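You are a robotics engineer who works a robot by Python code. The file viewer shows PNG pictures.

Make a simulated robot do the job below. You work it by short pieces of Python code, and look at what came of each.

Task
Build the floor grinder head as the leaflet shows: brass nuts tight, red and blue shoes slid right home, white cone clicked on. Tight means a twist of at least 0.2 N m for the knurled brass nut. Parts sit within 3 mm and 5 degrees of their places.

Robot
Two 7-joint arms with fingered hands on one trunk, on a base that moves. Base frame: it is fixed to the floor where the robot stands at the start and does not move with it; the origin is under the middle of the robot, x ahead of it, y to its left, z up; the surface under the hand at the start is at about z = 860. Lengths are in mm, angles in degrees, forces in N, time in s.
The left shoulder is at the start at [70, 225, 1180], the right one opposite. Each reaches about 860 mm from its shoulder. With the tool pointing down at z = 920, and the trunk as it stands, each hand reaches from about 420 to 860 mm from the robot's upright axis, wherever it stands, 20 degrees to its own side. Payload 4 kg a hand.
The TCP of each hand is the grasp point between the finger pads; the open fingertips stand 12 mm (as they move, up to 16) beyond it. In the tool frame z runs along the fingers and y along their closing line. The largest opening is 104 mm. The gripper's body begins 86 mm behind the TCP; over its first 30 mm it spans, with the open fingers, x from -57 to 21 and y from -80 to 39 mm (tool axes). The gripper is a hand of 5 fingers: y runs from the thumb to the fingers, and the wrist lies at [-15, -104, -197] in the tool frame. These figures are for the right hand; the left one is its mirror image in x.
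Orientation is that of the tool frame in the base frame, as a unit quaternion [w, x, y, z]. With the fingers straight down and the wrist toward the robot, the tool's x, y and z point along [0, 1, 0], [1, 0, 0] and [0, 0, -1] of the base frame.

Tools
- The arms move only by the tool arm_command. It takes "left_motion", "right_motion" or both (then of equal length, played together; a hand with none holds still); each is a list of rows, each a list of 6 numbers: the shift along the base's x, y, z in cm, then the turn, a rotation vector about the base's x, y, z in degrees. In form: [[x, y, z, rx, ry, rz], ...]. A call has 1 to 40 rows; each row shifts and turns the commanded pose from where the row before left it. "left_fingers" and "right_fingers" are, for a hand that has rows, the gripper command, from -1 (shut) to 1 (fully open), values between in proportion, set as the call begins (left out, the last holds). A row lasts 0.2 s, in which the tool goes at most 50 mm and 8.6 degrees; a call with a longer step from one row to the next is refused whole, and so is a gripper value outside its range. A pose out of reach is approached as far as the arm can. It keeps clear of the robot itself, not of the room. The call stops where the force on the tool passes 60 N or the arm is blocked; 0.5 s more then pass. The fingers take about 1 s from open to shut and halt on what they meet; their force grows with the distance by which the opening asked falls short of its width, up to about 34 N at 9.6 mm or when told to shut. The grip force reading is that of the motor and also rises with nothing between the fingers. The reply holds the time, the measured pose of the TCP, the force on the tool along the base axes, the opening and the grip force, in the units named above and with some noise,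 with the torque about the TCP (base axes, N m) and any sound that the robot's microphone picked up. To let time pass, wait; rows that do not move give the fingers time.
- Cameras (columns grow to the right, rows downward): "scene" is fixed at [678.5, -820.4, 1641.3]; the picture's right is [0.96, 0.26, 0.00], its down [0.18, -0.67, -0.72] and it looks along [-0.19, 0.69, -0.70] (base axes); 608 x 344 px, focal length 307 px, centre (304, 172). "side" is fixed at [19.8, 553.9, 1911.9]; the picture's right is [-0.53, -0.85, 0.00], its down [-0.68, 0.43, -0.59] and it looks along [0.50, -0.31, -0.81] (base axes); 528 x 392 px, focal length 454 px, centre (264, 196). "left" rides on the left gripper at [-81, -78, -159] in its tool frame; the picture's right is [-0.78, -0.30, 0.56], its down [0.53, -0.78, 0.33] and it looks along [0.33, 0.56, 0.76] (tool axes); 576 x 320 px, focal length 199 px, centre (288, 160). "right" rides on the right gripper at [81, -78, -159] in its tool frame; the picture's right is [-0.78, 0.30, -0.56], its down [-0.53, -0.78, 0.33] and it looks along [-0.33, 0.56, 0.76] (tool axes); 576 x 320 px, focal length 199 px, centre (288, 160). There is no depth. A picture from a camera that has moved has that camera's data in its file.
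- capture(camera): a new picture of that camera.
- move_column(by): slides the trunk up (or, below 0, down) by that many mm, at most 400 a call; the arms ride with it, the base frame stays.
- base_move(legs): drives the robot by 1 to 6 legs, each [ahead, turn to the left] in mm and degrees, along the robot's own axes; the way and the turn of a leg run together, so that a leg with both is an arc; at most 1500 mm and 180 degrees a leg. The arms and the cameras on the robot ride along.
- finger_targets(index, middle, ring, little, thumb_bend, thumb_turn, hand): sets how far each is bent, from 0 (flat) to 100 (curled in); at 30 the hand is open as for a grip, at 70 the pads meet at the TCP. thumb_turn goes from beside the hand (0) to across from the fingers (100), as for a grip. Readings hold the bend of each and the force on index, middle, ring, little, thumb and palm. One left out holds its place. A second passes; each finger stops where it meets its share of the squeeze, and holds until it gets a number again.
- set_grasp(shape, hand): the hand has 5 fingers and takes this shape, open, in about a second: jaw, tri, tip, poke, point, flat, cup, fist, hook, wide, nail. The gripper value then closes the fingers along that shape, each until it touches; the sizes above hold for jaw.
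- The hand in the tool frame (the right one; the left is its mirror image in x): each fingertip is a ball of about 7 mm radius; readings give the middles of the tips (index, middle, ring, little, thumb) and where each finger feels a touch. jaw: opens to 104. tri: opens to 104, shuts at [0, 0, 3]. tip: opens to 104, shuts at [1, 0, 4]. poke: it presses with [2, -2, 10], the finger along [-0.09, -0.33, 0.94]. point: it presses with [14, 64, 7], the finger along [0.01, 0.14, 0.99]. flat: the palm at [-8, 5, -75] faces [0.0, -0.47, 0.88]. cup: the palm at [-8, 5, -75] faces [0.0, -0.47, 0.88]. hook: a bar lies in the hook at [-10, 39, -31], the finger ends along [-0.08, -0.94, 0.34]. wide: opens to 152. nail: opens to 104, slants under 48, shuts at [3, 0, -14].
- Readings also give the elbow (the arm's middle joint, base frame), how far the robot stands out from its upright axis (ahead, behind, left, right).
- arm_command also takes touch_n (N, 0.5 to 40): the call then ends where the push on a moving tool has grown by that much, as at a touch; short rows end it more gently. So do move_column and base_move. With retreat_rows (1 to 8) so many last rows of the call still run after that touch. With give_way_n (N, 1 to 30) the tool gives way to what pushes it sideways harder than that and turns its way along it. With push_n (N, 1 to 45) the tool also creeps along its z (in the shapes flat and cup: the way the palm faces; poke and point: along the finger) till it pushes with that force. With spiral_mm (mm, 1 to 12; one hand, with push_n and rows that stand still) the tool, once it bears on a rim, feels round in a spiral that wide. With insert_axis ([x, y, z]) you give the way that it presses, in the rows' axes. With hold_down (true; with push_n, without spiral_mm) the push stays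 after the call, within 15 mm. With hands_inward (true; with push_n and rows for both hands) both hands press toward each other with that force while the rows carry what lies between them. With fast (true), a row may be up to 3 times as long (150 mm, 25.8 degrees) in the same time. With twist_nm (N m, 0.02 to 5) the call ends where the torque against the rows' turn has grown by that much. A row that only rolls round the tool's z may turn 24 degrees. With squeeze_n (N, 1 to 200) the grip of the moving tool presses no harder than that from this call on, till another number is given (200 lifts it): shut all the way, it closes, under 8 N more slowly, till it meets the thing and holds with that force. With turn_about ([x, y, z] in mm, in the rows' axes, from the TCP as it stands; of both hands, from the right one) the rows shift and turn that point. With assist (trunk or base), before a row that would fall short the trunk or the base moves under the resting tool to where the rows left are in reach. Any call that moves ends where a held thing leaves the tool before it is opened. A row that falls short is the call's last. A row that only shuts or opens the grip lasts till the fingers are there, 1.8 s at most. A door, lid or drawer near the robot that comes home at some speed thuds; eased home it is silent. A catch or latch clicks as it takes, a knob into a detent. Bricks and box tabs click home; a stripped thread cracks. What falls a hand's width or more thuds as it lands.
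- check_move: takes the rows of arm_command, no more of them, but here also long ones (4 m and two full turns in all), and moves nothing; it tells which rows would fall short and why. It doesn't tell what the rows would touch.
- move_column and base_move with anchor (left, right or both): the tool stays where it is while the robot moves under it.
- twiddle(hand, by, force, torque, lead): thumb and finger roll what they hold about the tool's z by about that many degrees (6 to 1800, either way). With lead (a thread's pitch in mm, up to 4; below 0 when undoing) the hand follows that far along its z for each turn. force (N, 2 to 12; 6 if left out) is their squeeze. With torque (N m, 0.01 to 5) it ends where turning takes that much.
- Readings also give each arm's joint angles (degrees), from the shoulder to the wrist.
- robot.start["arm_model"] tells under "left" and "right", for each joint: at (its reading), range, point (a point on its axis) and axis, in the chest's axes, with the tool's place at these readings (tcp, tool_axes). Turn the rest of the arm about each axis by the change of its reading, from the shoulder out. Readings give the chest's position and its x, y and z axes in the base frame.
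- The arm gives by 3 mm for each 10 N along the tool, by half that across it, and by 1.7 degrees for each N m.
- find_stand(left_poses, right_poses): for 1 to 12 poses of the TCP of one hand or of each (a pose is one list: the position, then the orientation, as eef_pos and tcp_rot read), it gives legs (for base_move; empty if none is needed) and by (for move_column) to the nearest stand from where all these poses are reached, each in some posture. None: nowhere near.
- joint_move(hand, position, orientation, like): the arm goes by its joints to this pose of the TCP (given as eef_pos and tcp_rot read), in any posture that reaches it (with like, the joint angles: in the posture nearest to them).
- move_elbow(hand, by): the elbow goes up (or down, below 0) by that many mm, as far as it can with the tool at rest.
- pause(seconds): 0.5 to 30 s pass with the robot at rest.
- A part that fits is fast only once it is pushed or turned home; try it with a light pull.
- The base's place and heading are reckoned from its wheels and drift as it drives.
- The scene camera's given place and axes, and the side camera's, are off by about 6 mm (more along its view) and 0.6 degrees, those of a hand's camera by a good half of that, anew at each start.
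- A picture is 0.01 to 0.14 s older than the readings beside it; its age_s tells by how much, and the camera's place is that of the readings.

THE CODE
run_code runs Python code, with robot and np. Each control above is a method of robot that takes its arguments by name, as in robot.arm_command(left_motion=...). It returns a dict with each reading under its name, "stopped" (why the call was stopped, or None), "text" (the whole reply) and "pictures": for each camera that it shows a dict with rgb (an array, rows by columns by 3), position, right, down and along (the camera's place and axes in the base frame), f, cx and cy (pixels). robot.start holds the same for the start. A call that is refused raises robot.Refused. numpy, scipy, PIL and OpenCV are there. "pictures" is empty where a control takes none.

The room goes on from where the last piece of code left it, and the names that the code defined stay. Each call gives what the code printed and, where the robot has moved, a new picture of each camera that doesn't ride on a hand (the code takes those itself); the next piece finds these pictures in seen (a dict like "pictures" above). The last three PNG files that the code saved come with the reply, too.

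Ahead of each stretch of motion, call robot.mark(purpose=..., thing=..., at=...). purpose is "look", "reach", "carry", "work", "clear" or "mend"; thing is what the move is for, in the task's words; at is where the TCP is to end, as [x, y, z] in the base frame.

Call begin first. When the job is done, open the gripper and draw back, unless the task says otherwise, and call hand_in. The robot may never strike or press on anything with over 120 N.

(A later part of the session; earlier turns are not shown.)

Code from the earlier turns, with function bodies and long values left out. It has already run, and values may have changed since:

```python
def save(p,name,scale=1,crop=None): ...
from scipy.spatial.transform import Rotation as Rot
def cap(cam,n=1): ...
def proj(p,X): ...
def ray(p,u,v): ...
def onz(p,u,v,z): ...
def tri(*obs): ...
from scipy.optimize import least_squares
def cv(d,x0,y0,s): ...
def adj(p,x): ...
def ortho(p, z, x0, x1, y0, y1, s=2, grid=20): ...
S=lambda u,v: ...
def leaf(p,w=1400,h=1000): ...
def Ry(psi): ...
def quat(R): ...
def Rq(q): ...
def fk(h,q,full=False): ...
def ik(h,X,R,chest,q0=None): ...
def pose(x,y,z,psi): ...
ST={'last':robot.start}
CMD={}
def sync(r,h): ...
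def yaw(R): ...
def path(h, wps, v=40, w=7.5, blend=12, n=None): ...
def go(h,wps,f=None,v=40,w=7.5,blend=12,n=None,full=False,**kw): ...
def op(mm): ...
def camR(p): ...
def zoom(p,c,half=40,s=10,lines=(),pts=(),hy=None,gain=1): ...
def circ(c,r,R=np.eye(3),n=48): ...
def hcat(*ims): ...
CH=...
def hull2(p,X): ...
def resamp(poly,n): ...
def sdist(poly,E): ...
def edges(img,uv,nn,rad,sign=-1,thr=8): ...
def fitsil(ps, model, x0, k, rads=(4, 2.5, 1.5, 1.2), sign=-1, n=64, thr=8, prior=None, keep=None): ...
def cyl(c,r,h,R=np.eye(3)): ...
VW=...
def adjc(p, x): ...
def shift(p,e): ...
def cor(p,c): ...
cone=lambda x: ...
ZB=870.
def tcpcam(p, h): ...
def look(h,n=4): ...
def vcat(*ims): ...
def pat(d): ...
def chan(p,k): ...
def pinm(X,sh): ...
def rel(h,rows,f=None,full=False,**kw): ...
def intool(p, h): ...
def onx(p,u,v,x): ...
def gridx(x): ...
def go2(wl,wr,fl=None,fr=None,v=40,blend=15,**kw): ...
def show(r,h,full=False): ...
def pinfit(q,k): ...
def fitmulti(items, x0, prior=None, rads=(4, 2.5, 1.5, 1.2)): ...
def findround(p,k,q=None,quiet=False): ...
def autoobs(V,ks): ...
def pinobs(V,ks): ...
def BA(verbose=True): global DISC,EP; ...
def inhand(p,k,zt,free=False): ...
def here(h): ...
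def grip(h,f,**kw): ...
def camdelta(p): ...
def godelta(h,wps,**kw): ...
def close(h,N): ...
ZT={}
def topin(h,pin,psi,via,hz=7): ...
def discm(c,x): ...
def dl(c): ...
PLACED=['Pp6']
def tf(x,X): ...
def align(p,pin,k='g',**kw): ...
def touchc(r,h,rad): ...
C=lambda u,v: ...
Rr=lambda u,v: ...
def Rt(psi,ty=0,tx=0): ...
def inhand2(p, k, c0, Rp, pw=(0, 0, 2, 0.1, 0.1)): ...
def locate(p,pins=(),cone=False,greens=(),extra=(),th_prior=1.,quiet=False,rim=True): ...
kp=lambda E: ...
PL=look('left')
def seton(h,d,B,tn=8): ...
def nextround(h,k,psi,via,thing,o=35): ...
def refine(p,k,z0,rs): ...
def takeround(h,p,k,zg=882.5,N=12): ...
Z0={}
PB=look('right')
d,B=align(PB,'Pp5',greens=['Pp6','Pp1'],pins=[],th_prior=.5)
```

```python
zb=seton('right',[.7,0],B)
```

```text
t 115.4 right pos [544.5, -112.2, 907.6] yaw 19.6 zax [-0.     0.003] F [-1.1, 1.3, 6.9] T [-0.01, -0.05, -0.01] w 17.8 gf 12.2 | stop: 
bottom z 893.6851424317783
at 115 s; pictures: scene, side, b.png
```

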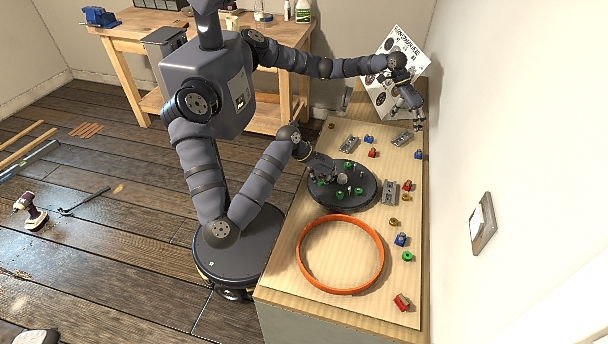

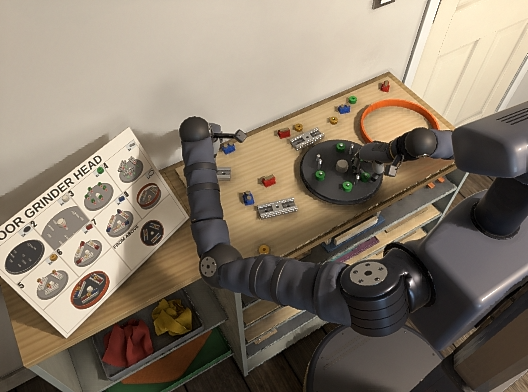

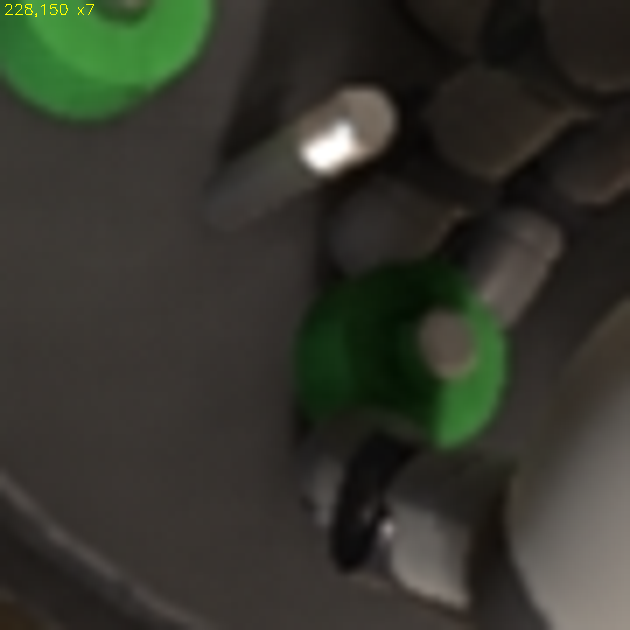

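```python
PLACED.append('Pp5')
robot.mark(purpose='clear',thing='green spacer',at=[544,-112,962])
grip('right',op(34))
PB=nextround('right','gD',10,[((800,-285,962),None)],'green spacer')
print(camdelta(PB));findround(PB,'gD');save(PB,'a.png',2.5)
```

```text
t 117.8 right pos [544.6, -112.2, 907.9] yaw 19.6 zax [-0.     0.003] F [0.4, 0.0, -0.2] T [0.01, -0.02, 0.05] w 35.1 gf 0.1 | stop: 
    ['right_mean force: [-0.17, 0.16, 0.26]']
t 120.8 right pos [837.9, -307.3, 911.8] yaw 10.4 zax [-0.008 -0.001] F [-0.9, -0.1, 0.3] T [-0.03, 0.0, -0.01] w 36.3 gf 0.1 | stop: 
[ 1.077 -1.369  0.195]
gD [ 836.85 -305.16   12.28] 0.32 [64]
at 121 s; pictures: scene, side, a.png
```

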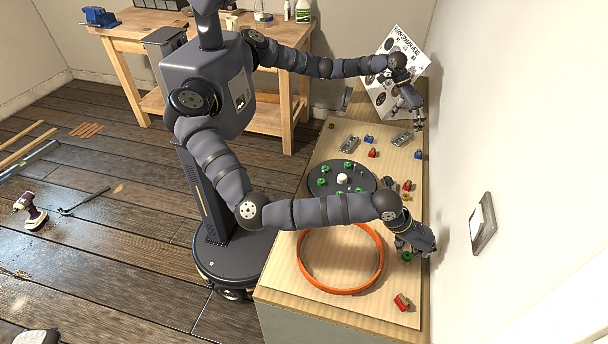

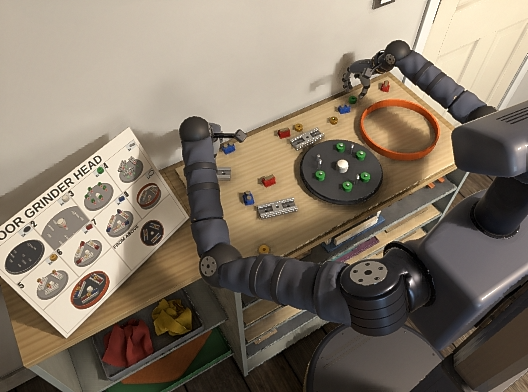

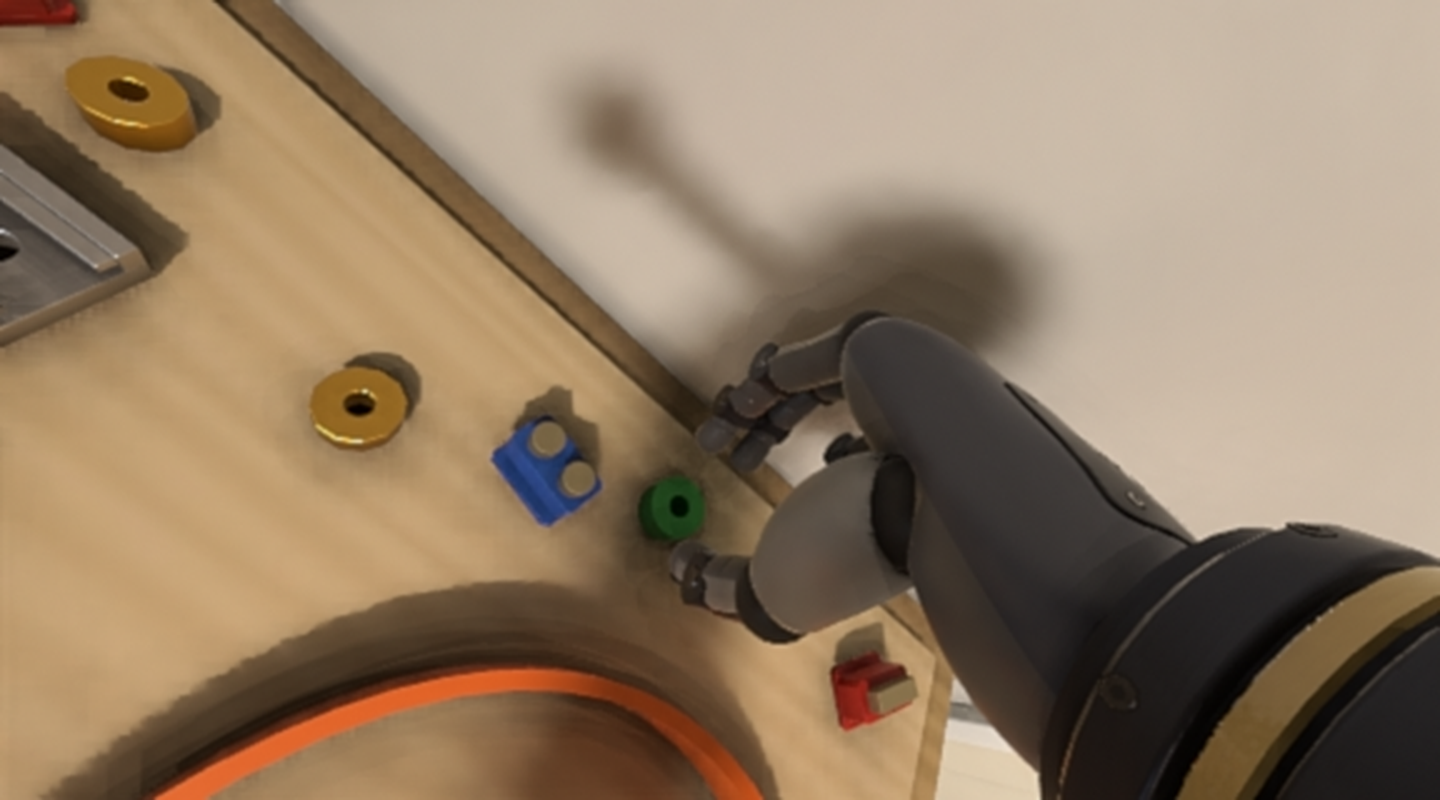

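```python
PgD=PB
pg=takeround('right',PB,'gD')
PB=topin('right','Pp2',45,[((815,-270,966),None)],hz=6)
ZT['right']=refine(PB,'g',Z0['right'],[pg['r'],PB['r']]);save(PB,'c.png',2)
d,B=align(PB,'Pp2',greens=['Pp1','Pp3'],cone=True,th_prior=.5)
```

```text
gD [ 836.85 -305.16   12.28] 0.32 [64]
t 121.9 right pos [836.9, -304.6, 882.5] yaw 10.4 zax [-0.008 -0.004] F [-0.4, 0.1, 0.2] T [0.01, 0.01, 0.0] w 36.3 gf 0.0 | stop: 
t 123.2 right pos [837.1, -304.3, 882.9] yaw 10.4 zax [-0.008 -0.001] F [0.5, -0.8, -0.4] T [0.02, 0.0, -0.02] w 20.3 gf 12.7 | stop: 
    ['right_mean force: [-0.21, -0.06, 0.28]', 'right_touch: [[6.1, 8.0, 4.4], [-7.9, 10.3, 3.7], -, -, [-1.8, -12.9, 2.5]]']
    tips [[8.8, 13.4, 3.2], [-8.8, 15.0, 3.9], [-24.3, -7.2, -57.0], [-35.9, -8.2, -62.8], [0.0, -19.3, 1.6]] ff [2.5, 3.2, 0.0, 0.0, 5.2, 0.1] 
    q [58.6, 33.9, -44.6, 61.0, 52.0, -61.8, 4.1] elbow [435.5, -395.1, 1049.3]
T [ 838.106 -303.351  882.309] held [-1.786 -3.025 -1.212  0.002 -0.004] 0.16 [45, 32]
t 126.1 right pos [673.0, -38.1, 933.8] yaw 44.6 zax [0.    0.006] F [0.4, -1.1, -1.3] T [-0.02, 0.02, -0.01] w 16.8 gf 12.3 | stop: 
touch centre [-2.092 -0.993] cam [-1.752 -1.624 -1.343] -> zt -0.7299870928233503
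held [-2.095 -1.289 -0.698  0.011  0.003] 0.23 [45, 32] tilt [3.477 0.262]
locate [ 0.202  1.069  1.387 -0.19  -0.191  0.085] 0.28 [46, 32, 31, 30]
bottom [674.467 -40.032 921.232] delta to pin top [-2.46   0.201 -4.413]
at 126 s; pictures: scene, side, c.png, a.png
```

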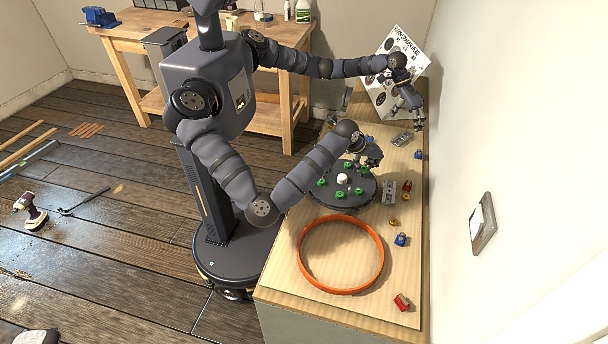

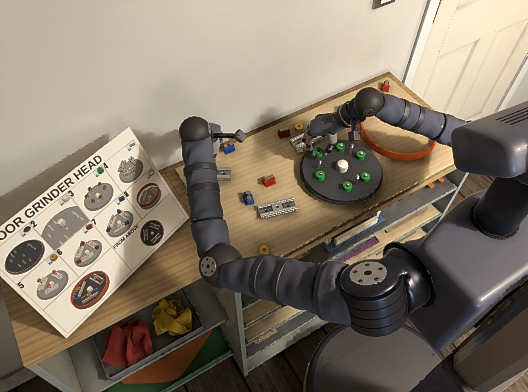

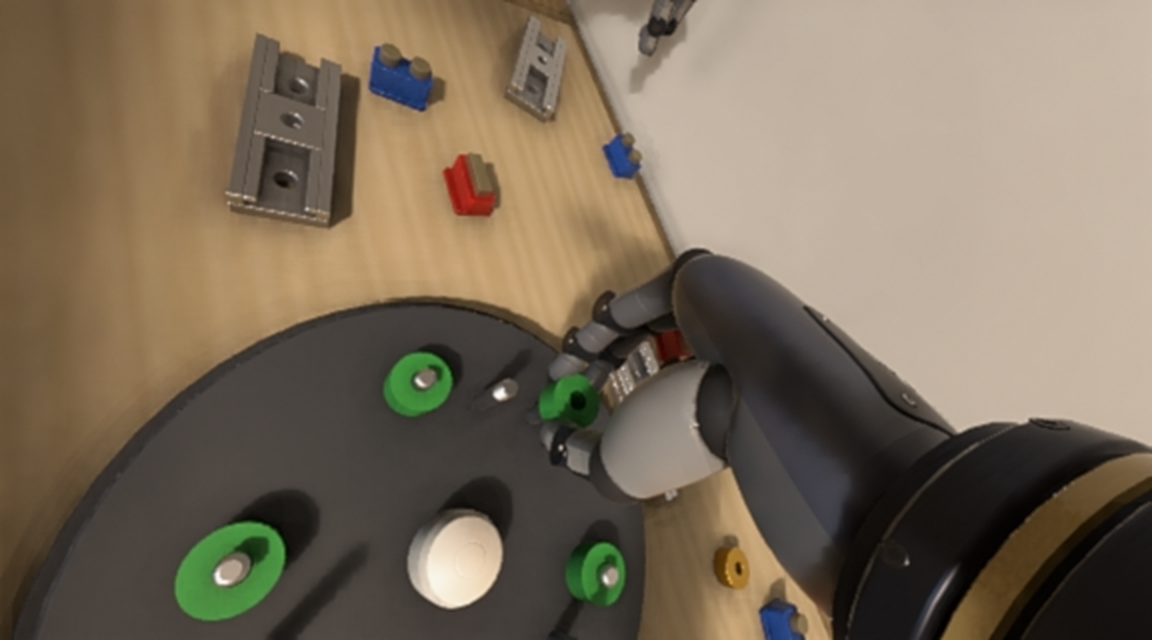

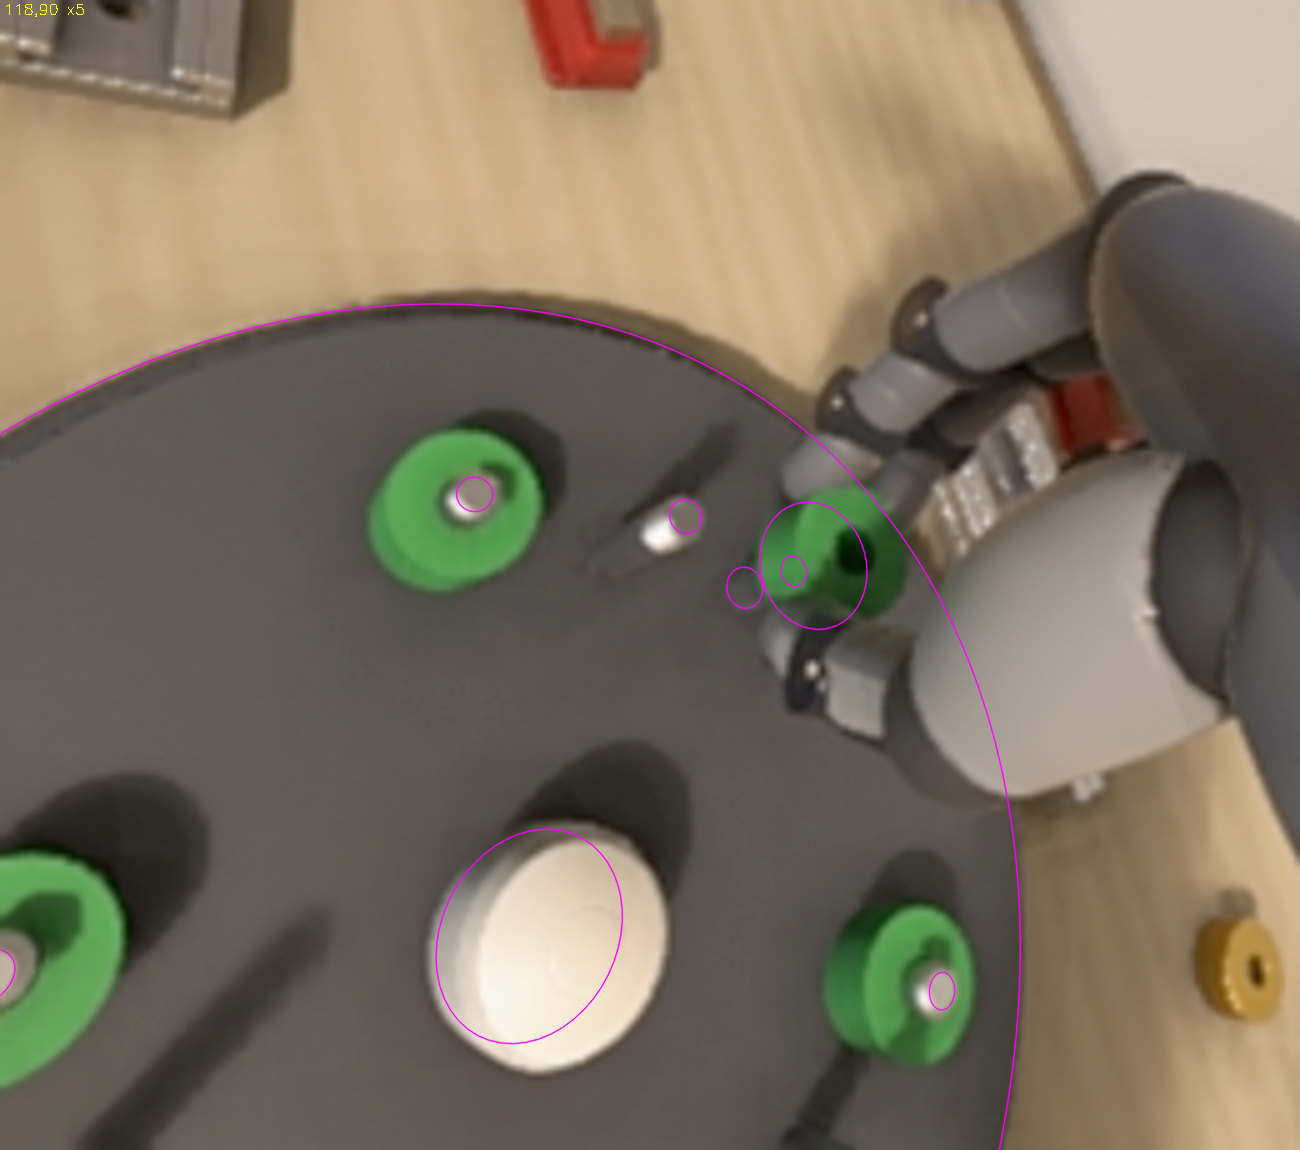

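```python
d,B=align(PB,'Pp2',greens=['Pp1','Pp3','Pp6'],cone=True,th_prior=.3)
Pp2v=PB
zb=seton('right',d*.9,B)
```

```text
held [-2.095 -1.289 -0.698  0.011  0.003] 0.23 [45, 32] tilt [3.477 0.262]
locate [ 0.401  0.832  1.515 -0.001  0.001  0.254] 0.29 [46, 32, 31, 32, 31]
bottom [674.467 -40.032 921.232] delta to pin top [-2.347  0.11  -4.354]
t 129.1 right pos [672.0, -38.5, 907.4] yaw 44.6 zax [0.002 0.004] F [-2.5, -2.4, 1.8] T [0.0, 0.01, 0.04] w 16.7 gf 11.9 | stop: stopped in row 11 (right hand): the force on the tool changed by as much as was asked; the commanded pose now 
bottom z 894.4802894444161
at 129 s; pictures: scene, side, a.png, b.png
```

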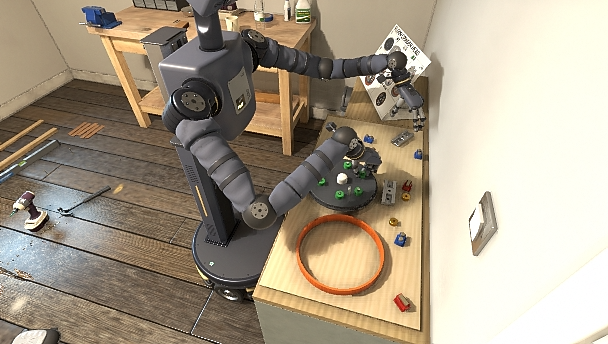

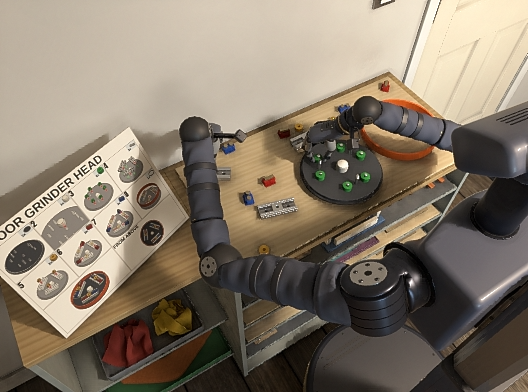

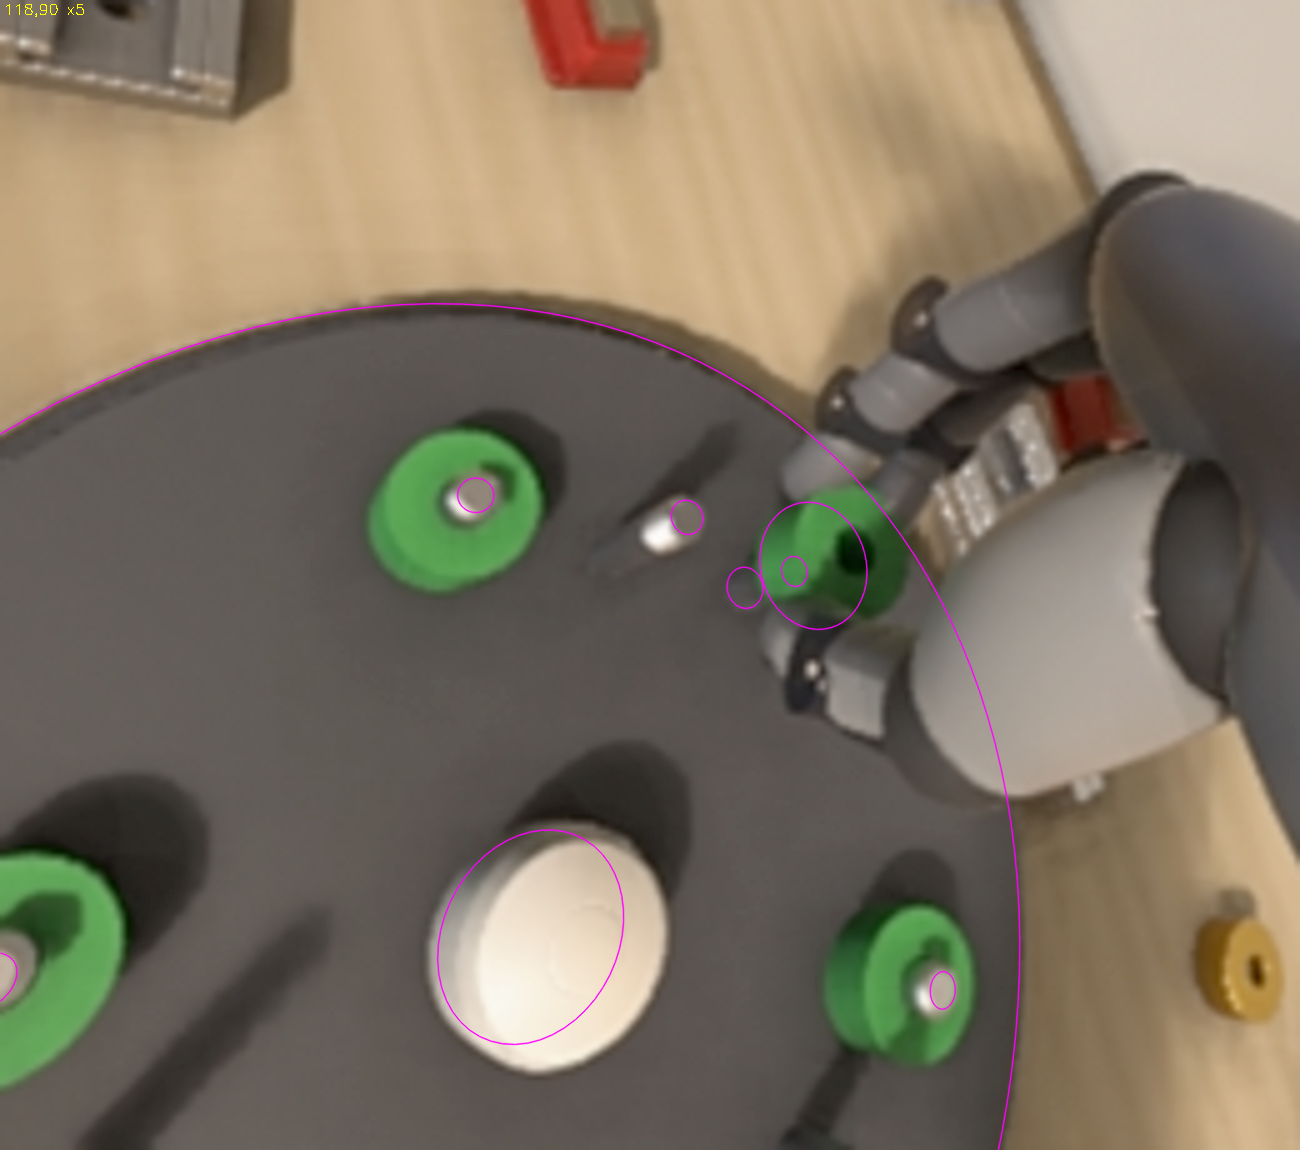

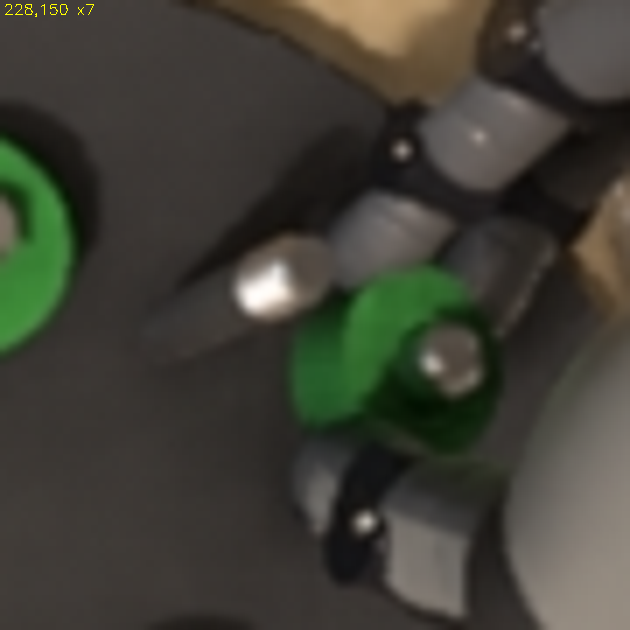

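```python
PLACED.append('Pp2')
def box(L,Wd,z0,z1,x0=None):
    return np.array([[sx*L/2,sy*Wd/2,z] for z in (z0,z1) for sx,sy in((-1,-1),(1,-1),(1,1),(-1,1))],float)
def place(M,x,y,z,an,R=None):
    return M@(Rot.from_euler('z',an,degrees=True).as_matrix() if R is None else R).T+[x,y,z]
# rail frame: x along the rail, z up from its bottom
CH['rail']=[1,0,-1]
def regview(p,ks):
    V=dict(p=p,cam=p['h'],ep=1,obs={});return V
qs=[VW[2]['q'],VW[4]['q'],VW[6]['q'],VW[3]['q']]
its=[]
for q in qs:
    its+=[(q,lambda x:place(box(x[3],x[4],0,x[5]),x[0],x[1],ZB,x[2]),'rail',1,100,None),
          (q,lambda x:place(circ([0,0,x[5]],x[7])[:-1],x[0],x[1],ZB,x[2]),'grey',1,16,None)]
    for s_ in(-1,1): its.append((q,lambda x,s_=s_:place(circ([s_*32,0,x[6]],x[8])[:-1],x[0],x[1],ZB,x[2]),'grey',1,16,None))
x,e,n=fitmulti(its,[600.5,146.7,76,104,40,15.5,8,4.5,5]);print(x,e,n);R1=x.copy()
def raill(x,y,z,an,R=None,L=104,Wd=40,H=15.5,F=8):
    b=box(L,Wd,0,H);ls=[b[[0,1,2,3,0]],b[[4,5,6,7,4]]]+[circ([0,0,H],4.5),circ([32,0,F],5),circ([-32,0,F],5)]
    return [place(l,x,y,z,an,R) for l in ls]
q=VW[6]['q'];save(zoom(q,(415,150),62,11,hy=52,lines=raill(x[0],x[1],ZB,x[2],None,*x[3:7])),'a.png')
y,q=locate(Pp2v,greens=['Pp1','Pp3','Pp6'],cone=True,quiet=True)
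save(hcat(zoom(q,(143,65),34,11,hy=52,gain=1.3),zoom(cor(PL,'left'),(440,25),30,11,hy=25,gain=1.3)),'b.png')
save(zoom(PgD,(38,100),40,12,hy=42,gain=1.3),'c.png')
```

```text
[600.895 146.187  73.937 102.146  41.899  15.293   5.262   4.537   4.762] 0.4 [94, 16, 14, 14, 63, 15, 16, 16, 84, 16, 16, 16, 55, 13, 16, 15]
at 129 s; pictures: a.png, b.png, c.png
```

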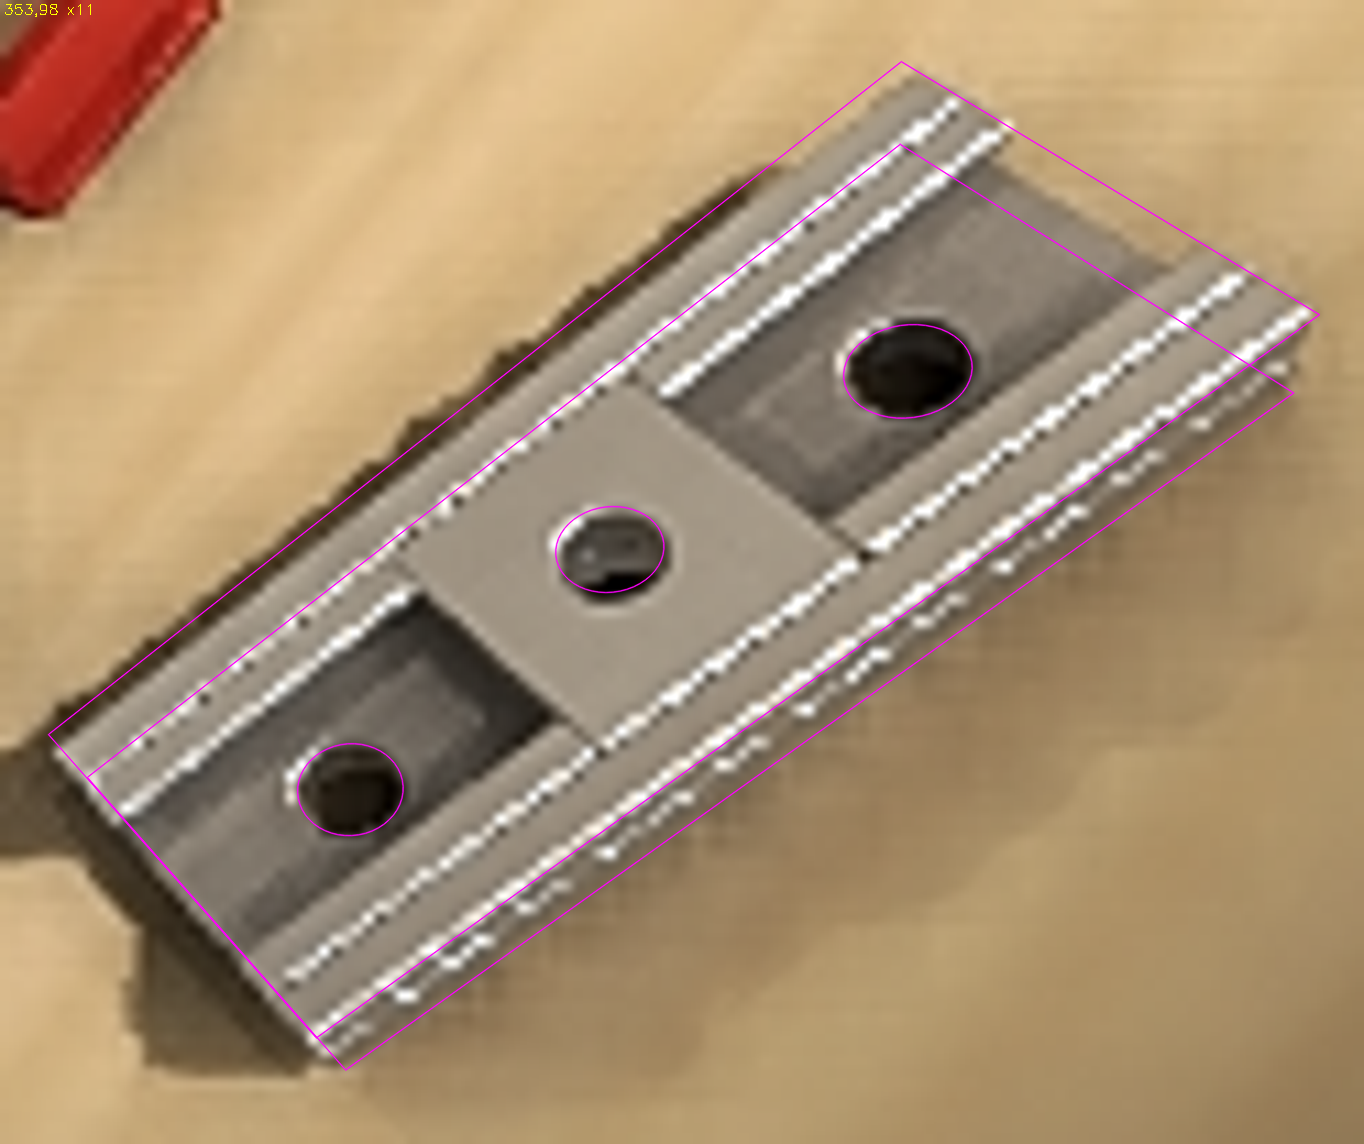

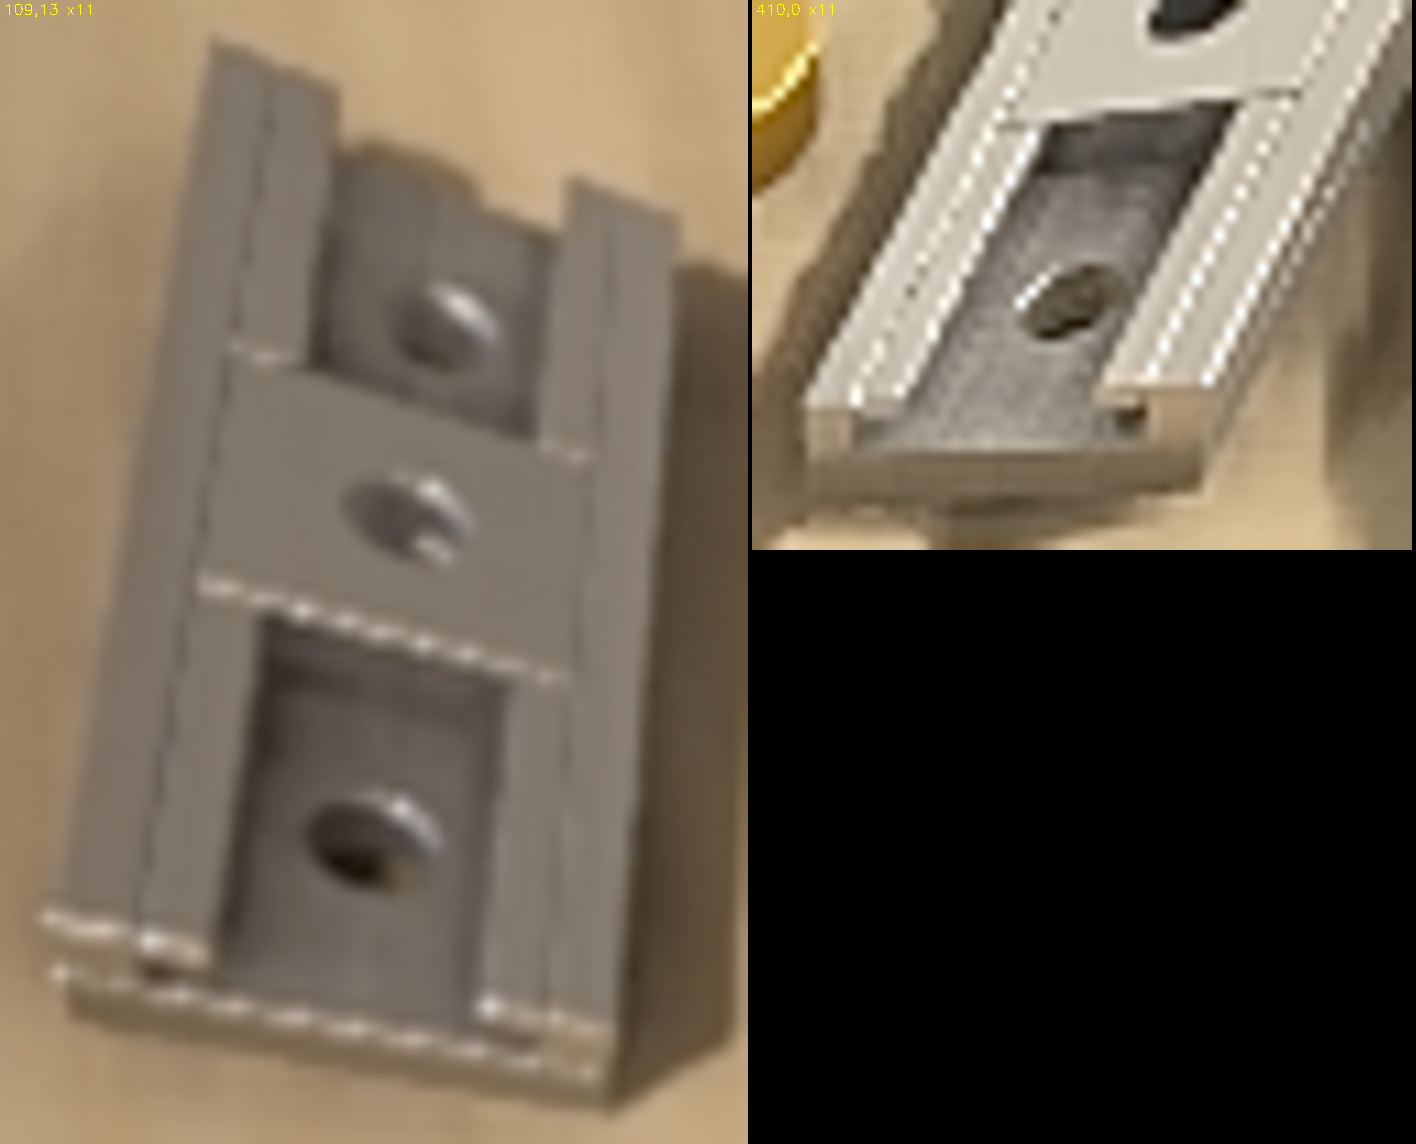

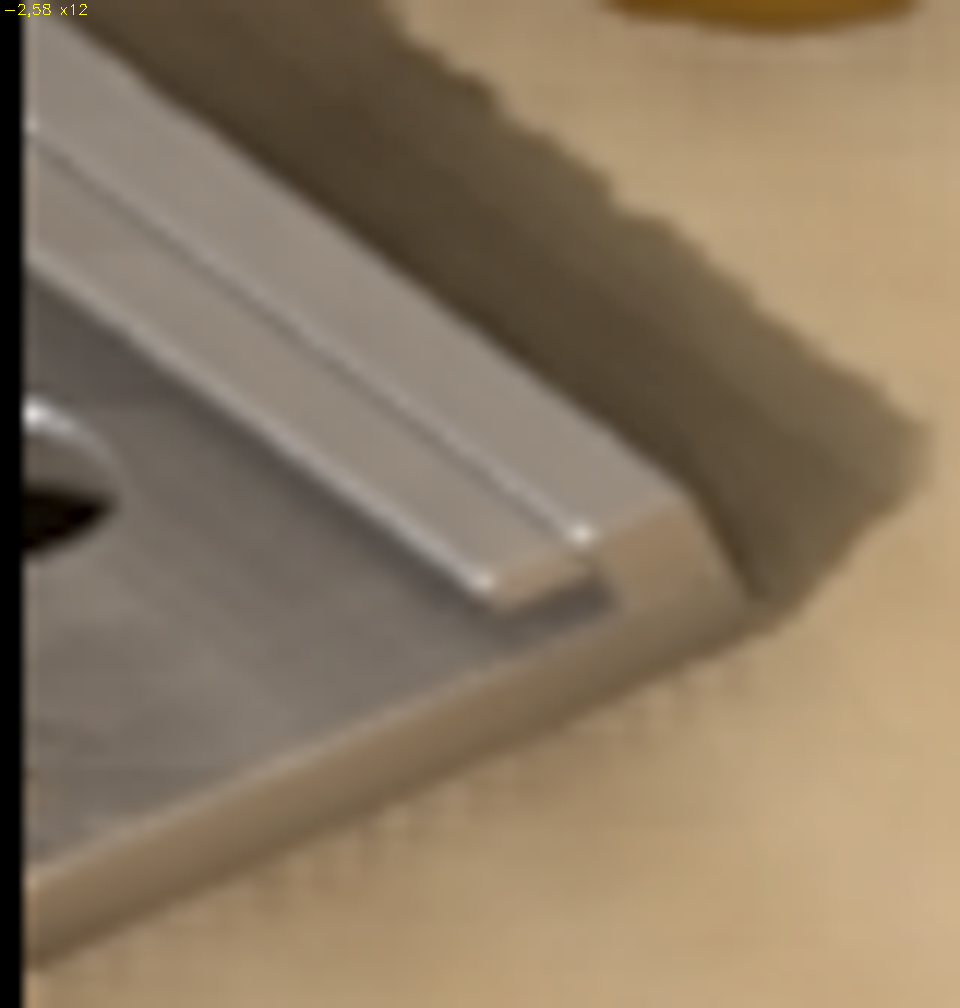

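```python
def rp(d):
    L,Wd,H,F,S,N,t,B=d
    return dict(L=L/2,W=Wd/2,H=H,F=F,S=S/2,N=N/2,U=H-t,B=B/2)
obs=[(VW[6]['q'],(353,98,11),[600.7,146.4,74],{'-L,-W,H':(912,76),'-L,W,H':(1308,312),'L,-W,H':(52,742),'L,W,H':(316,1037),'0,0,H':(610,552),'-32,0,F':(905,368),'32,0,F':(347,788),'-B,-S,H':(628,375),'-B,S,H':(868,556),'B,-S,H':(398,550),'B,S,H':(598,750),'-L,-N,H':(1012,127),'-L,N,H':(1192,242),'L,-N,H':(115,820),'L,N,H':(245,955)}),
(cor(Pp2v,'right'),(109,13,11),[600.7,146.4,74],{'L,W,H':(215,38),'L,N,H':(338,90),'L,-N,H':(570,176),'L,-W,H':(680,216),'-L,W,H':(38,912),'-L,N,H':(205,946),'-L,-N,H':(480,1003),'-L,-W,H':(615,1032),'-L,W,0':(70,1020),'-L,-W,0':(608,1112),'0,0,H':(408,515),'32,0,F':(447,325),'-32,0,F':(372,838),'B,S,H':(232,345),'B,-S,H':(588,458),'-B,S,H':(203,585),'-B,-S,H':(570,682)}),
(cor(PL,'left'),(410,0,11),[771.7,-73.2,90],{'L,-W,H':(54,404),'L,W,H':(462,386),'L,-W,0':(58,497),'L,W,0':(450,488),'L,-S,F':(101,447),'L,S,F':(391,440),'L,-N,H':(150,400),'L,N,H':(352,388),'L,N,U':(352,408),'32,0,F':(316,302),'B,-S,H':(252,127),'B,S,H':(548,92)}),
(cor(PgD,'right'),(-2,58,12),[771.7,-73.2,90],{'-L,-W,H':(682,492),'-L,-W,0':(752,608),'-L,-S,H':(582,537),'-L,-N,H':(485,583),'-L,-N,U':(505,610),'-L,-S,U':(596,568),'-L,-S,F':(622,612)})]
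def f(x):
    D=rp(x[:8]);r=[]
    for i,(q,(x0,y0,s),p0,o) in enumerate(obs):
        e=x[8+4*i:12+4*i];M=place(np.array([eval(k,{},D) for k in o],float),p0[0]+e[0],p0[1]+e[1],ZB+e[2],p0[2]+e[3])
        r+=[((proj(q,M)-(np.array(list(o.values()))/s+[x0,y0]))/.3).ravel(),e/[2,2,1,1.5]]
    return np.concatenate(r)
s=least_squares(f,np.r_[102,40,15,7,28,19,3,28,np.zeros(16)],loss='soft_l1');print(s.x[:8],s.x[8:].reshape(4,4),np.sqrt(np.mean(s.fun**2)))
qL=cor(PL,'left')
save(hcat(zoom(qL,(463,155),30,11,gain=1.3),zoom(qL,(457,244),36,10,hy=30,gain=1.3)),'a.png')
save(hcat(zoom(VW[6]['q'],(357,102),20,14,gain=1.3),zoom(VW[6]['q'],(335,159),20,14,gain=1.3),zoom(qL,(388,39),20,12,gain=1.3)),'b.png')
```

```text
[102.939  39.84   14.344   7.055  28.349  19.415   2.929  27.976] [[ 0.176 -0.318 -0.795  0.128]
 [-0.123  0.918  0.739 -0.109]
 [-1.65  -0.109  0.514 -0.836]
 [-2.504 -1.33  -0.679  1.628]] 1.1411796610500982
at 129 s; pictures: a.png, b.png
```

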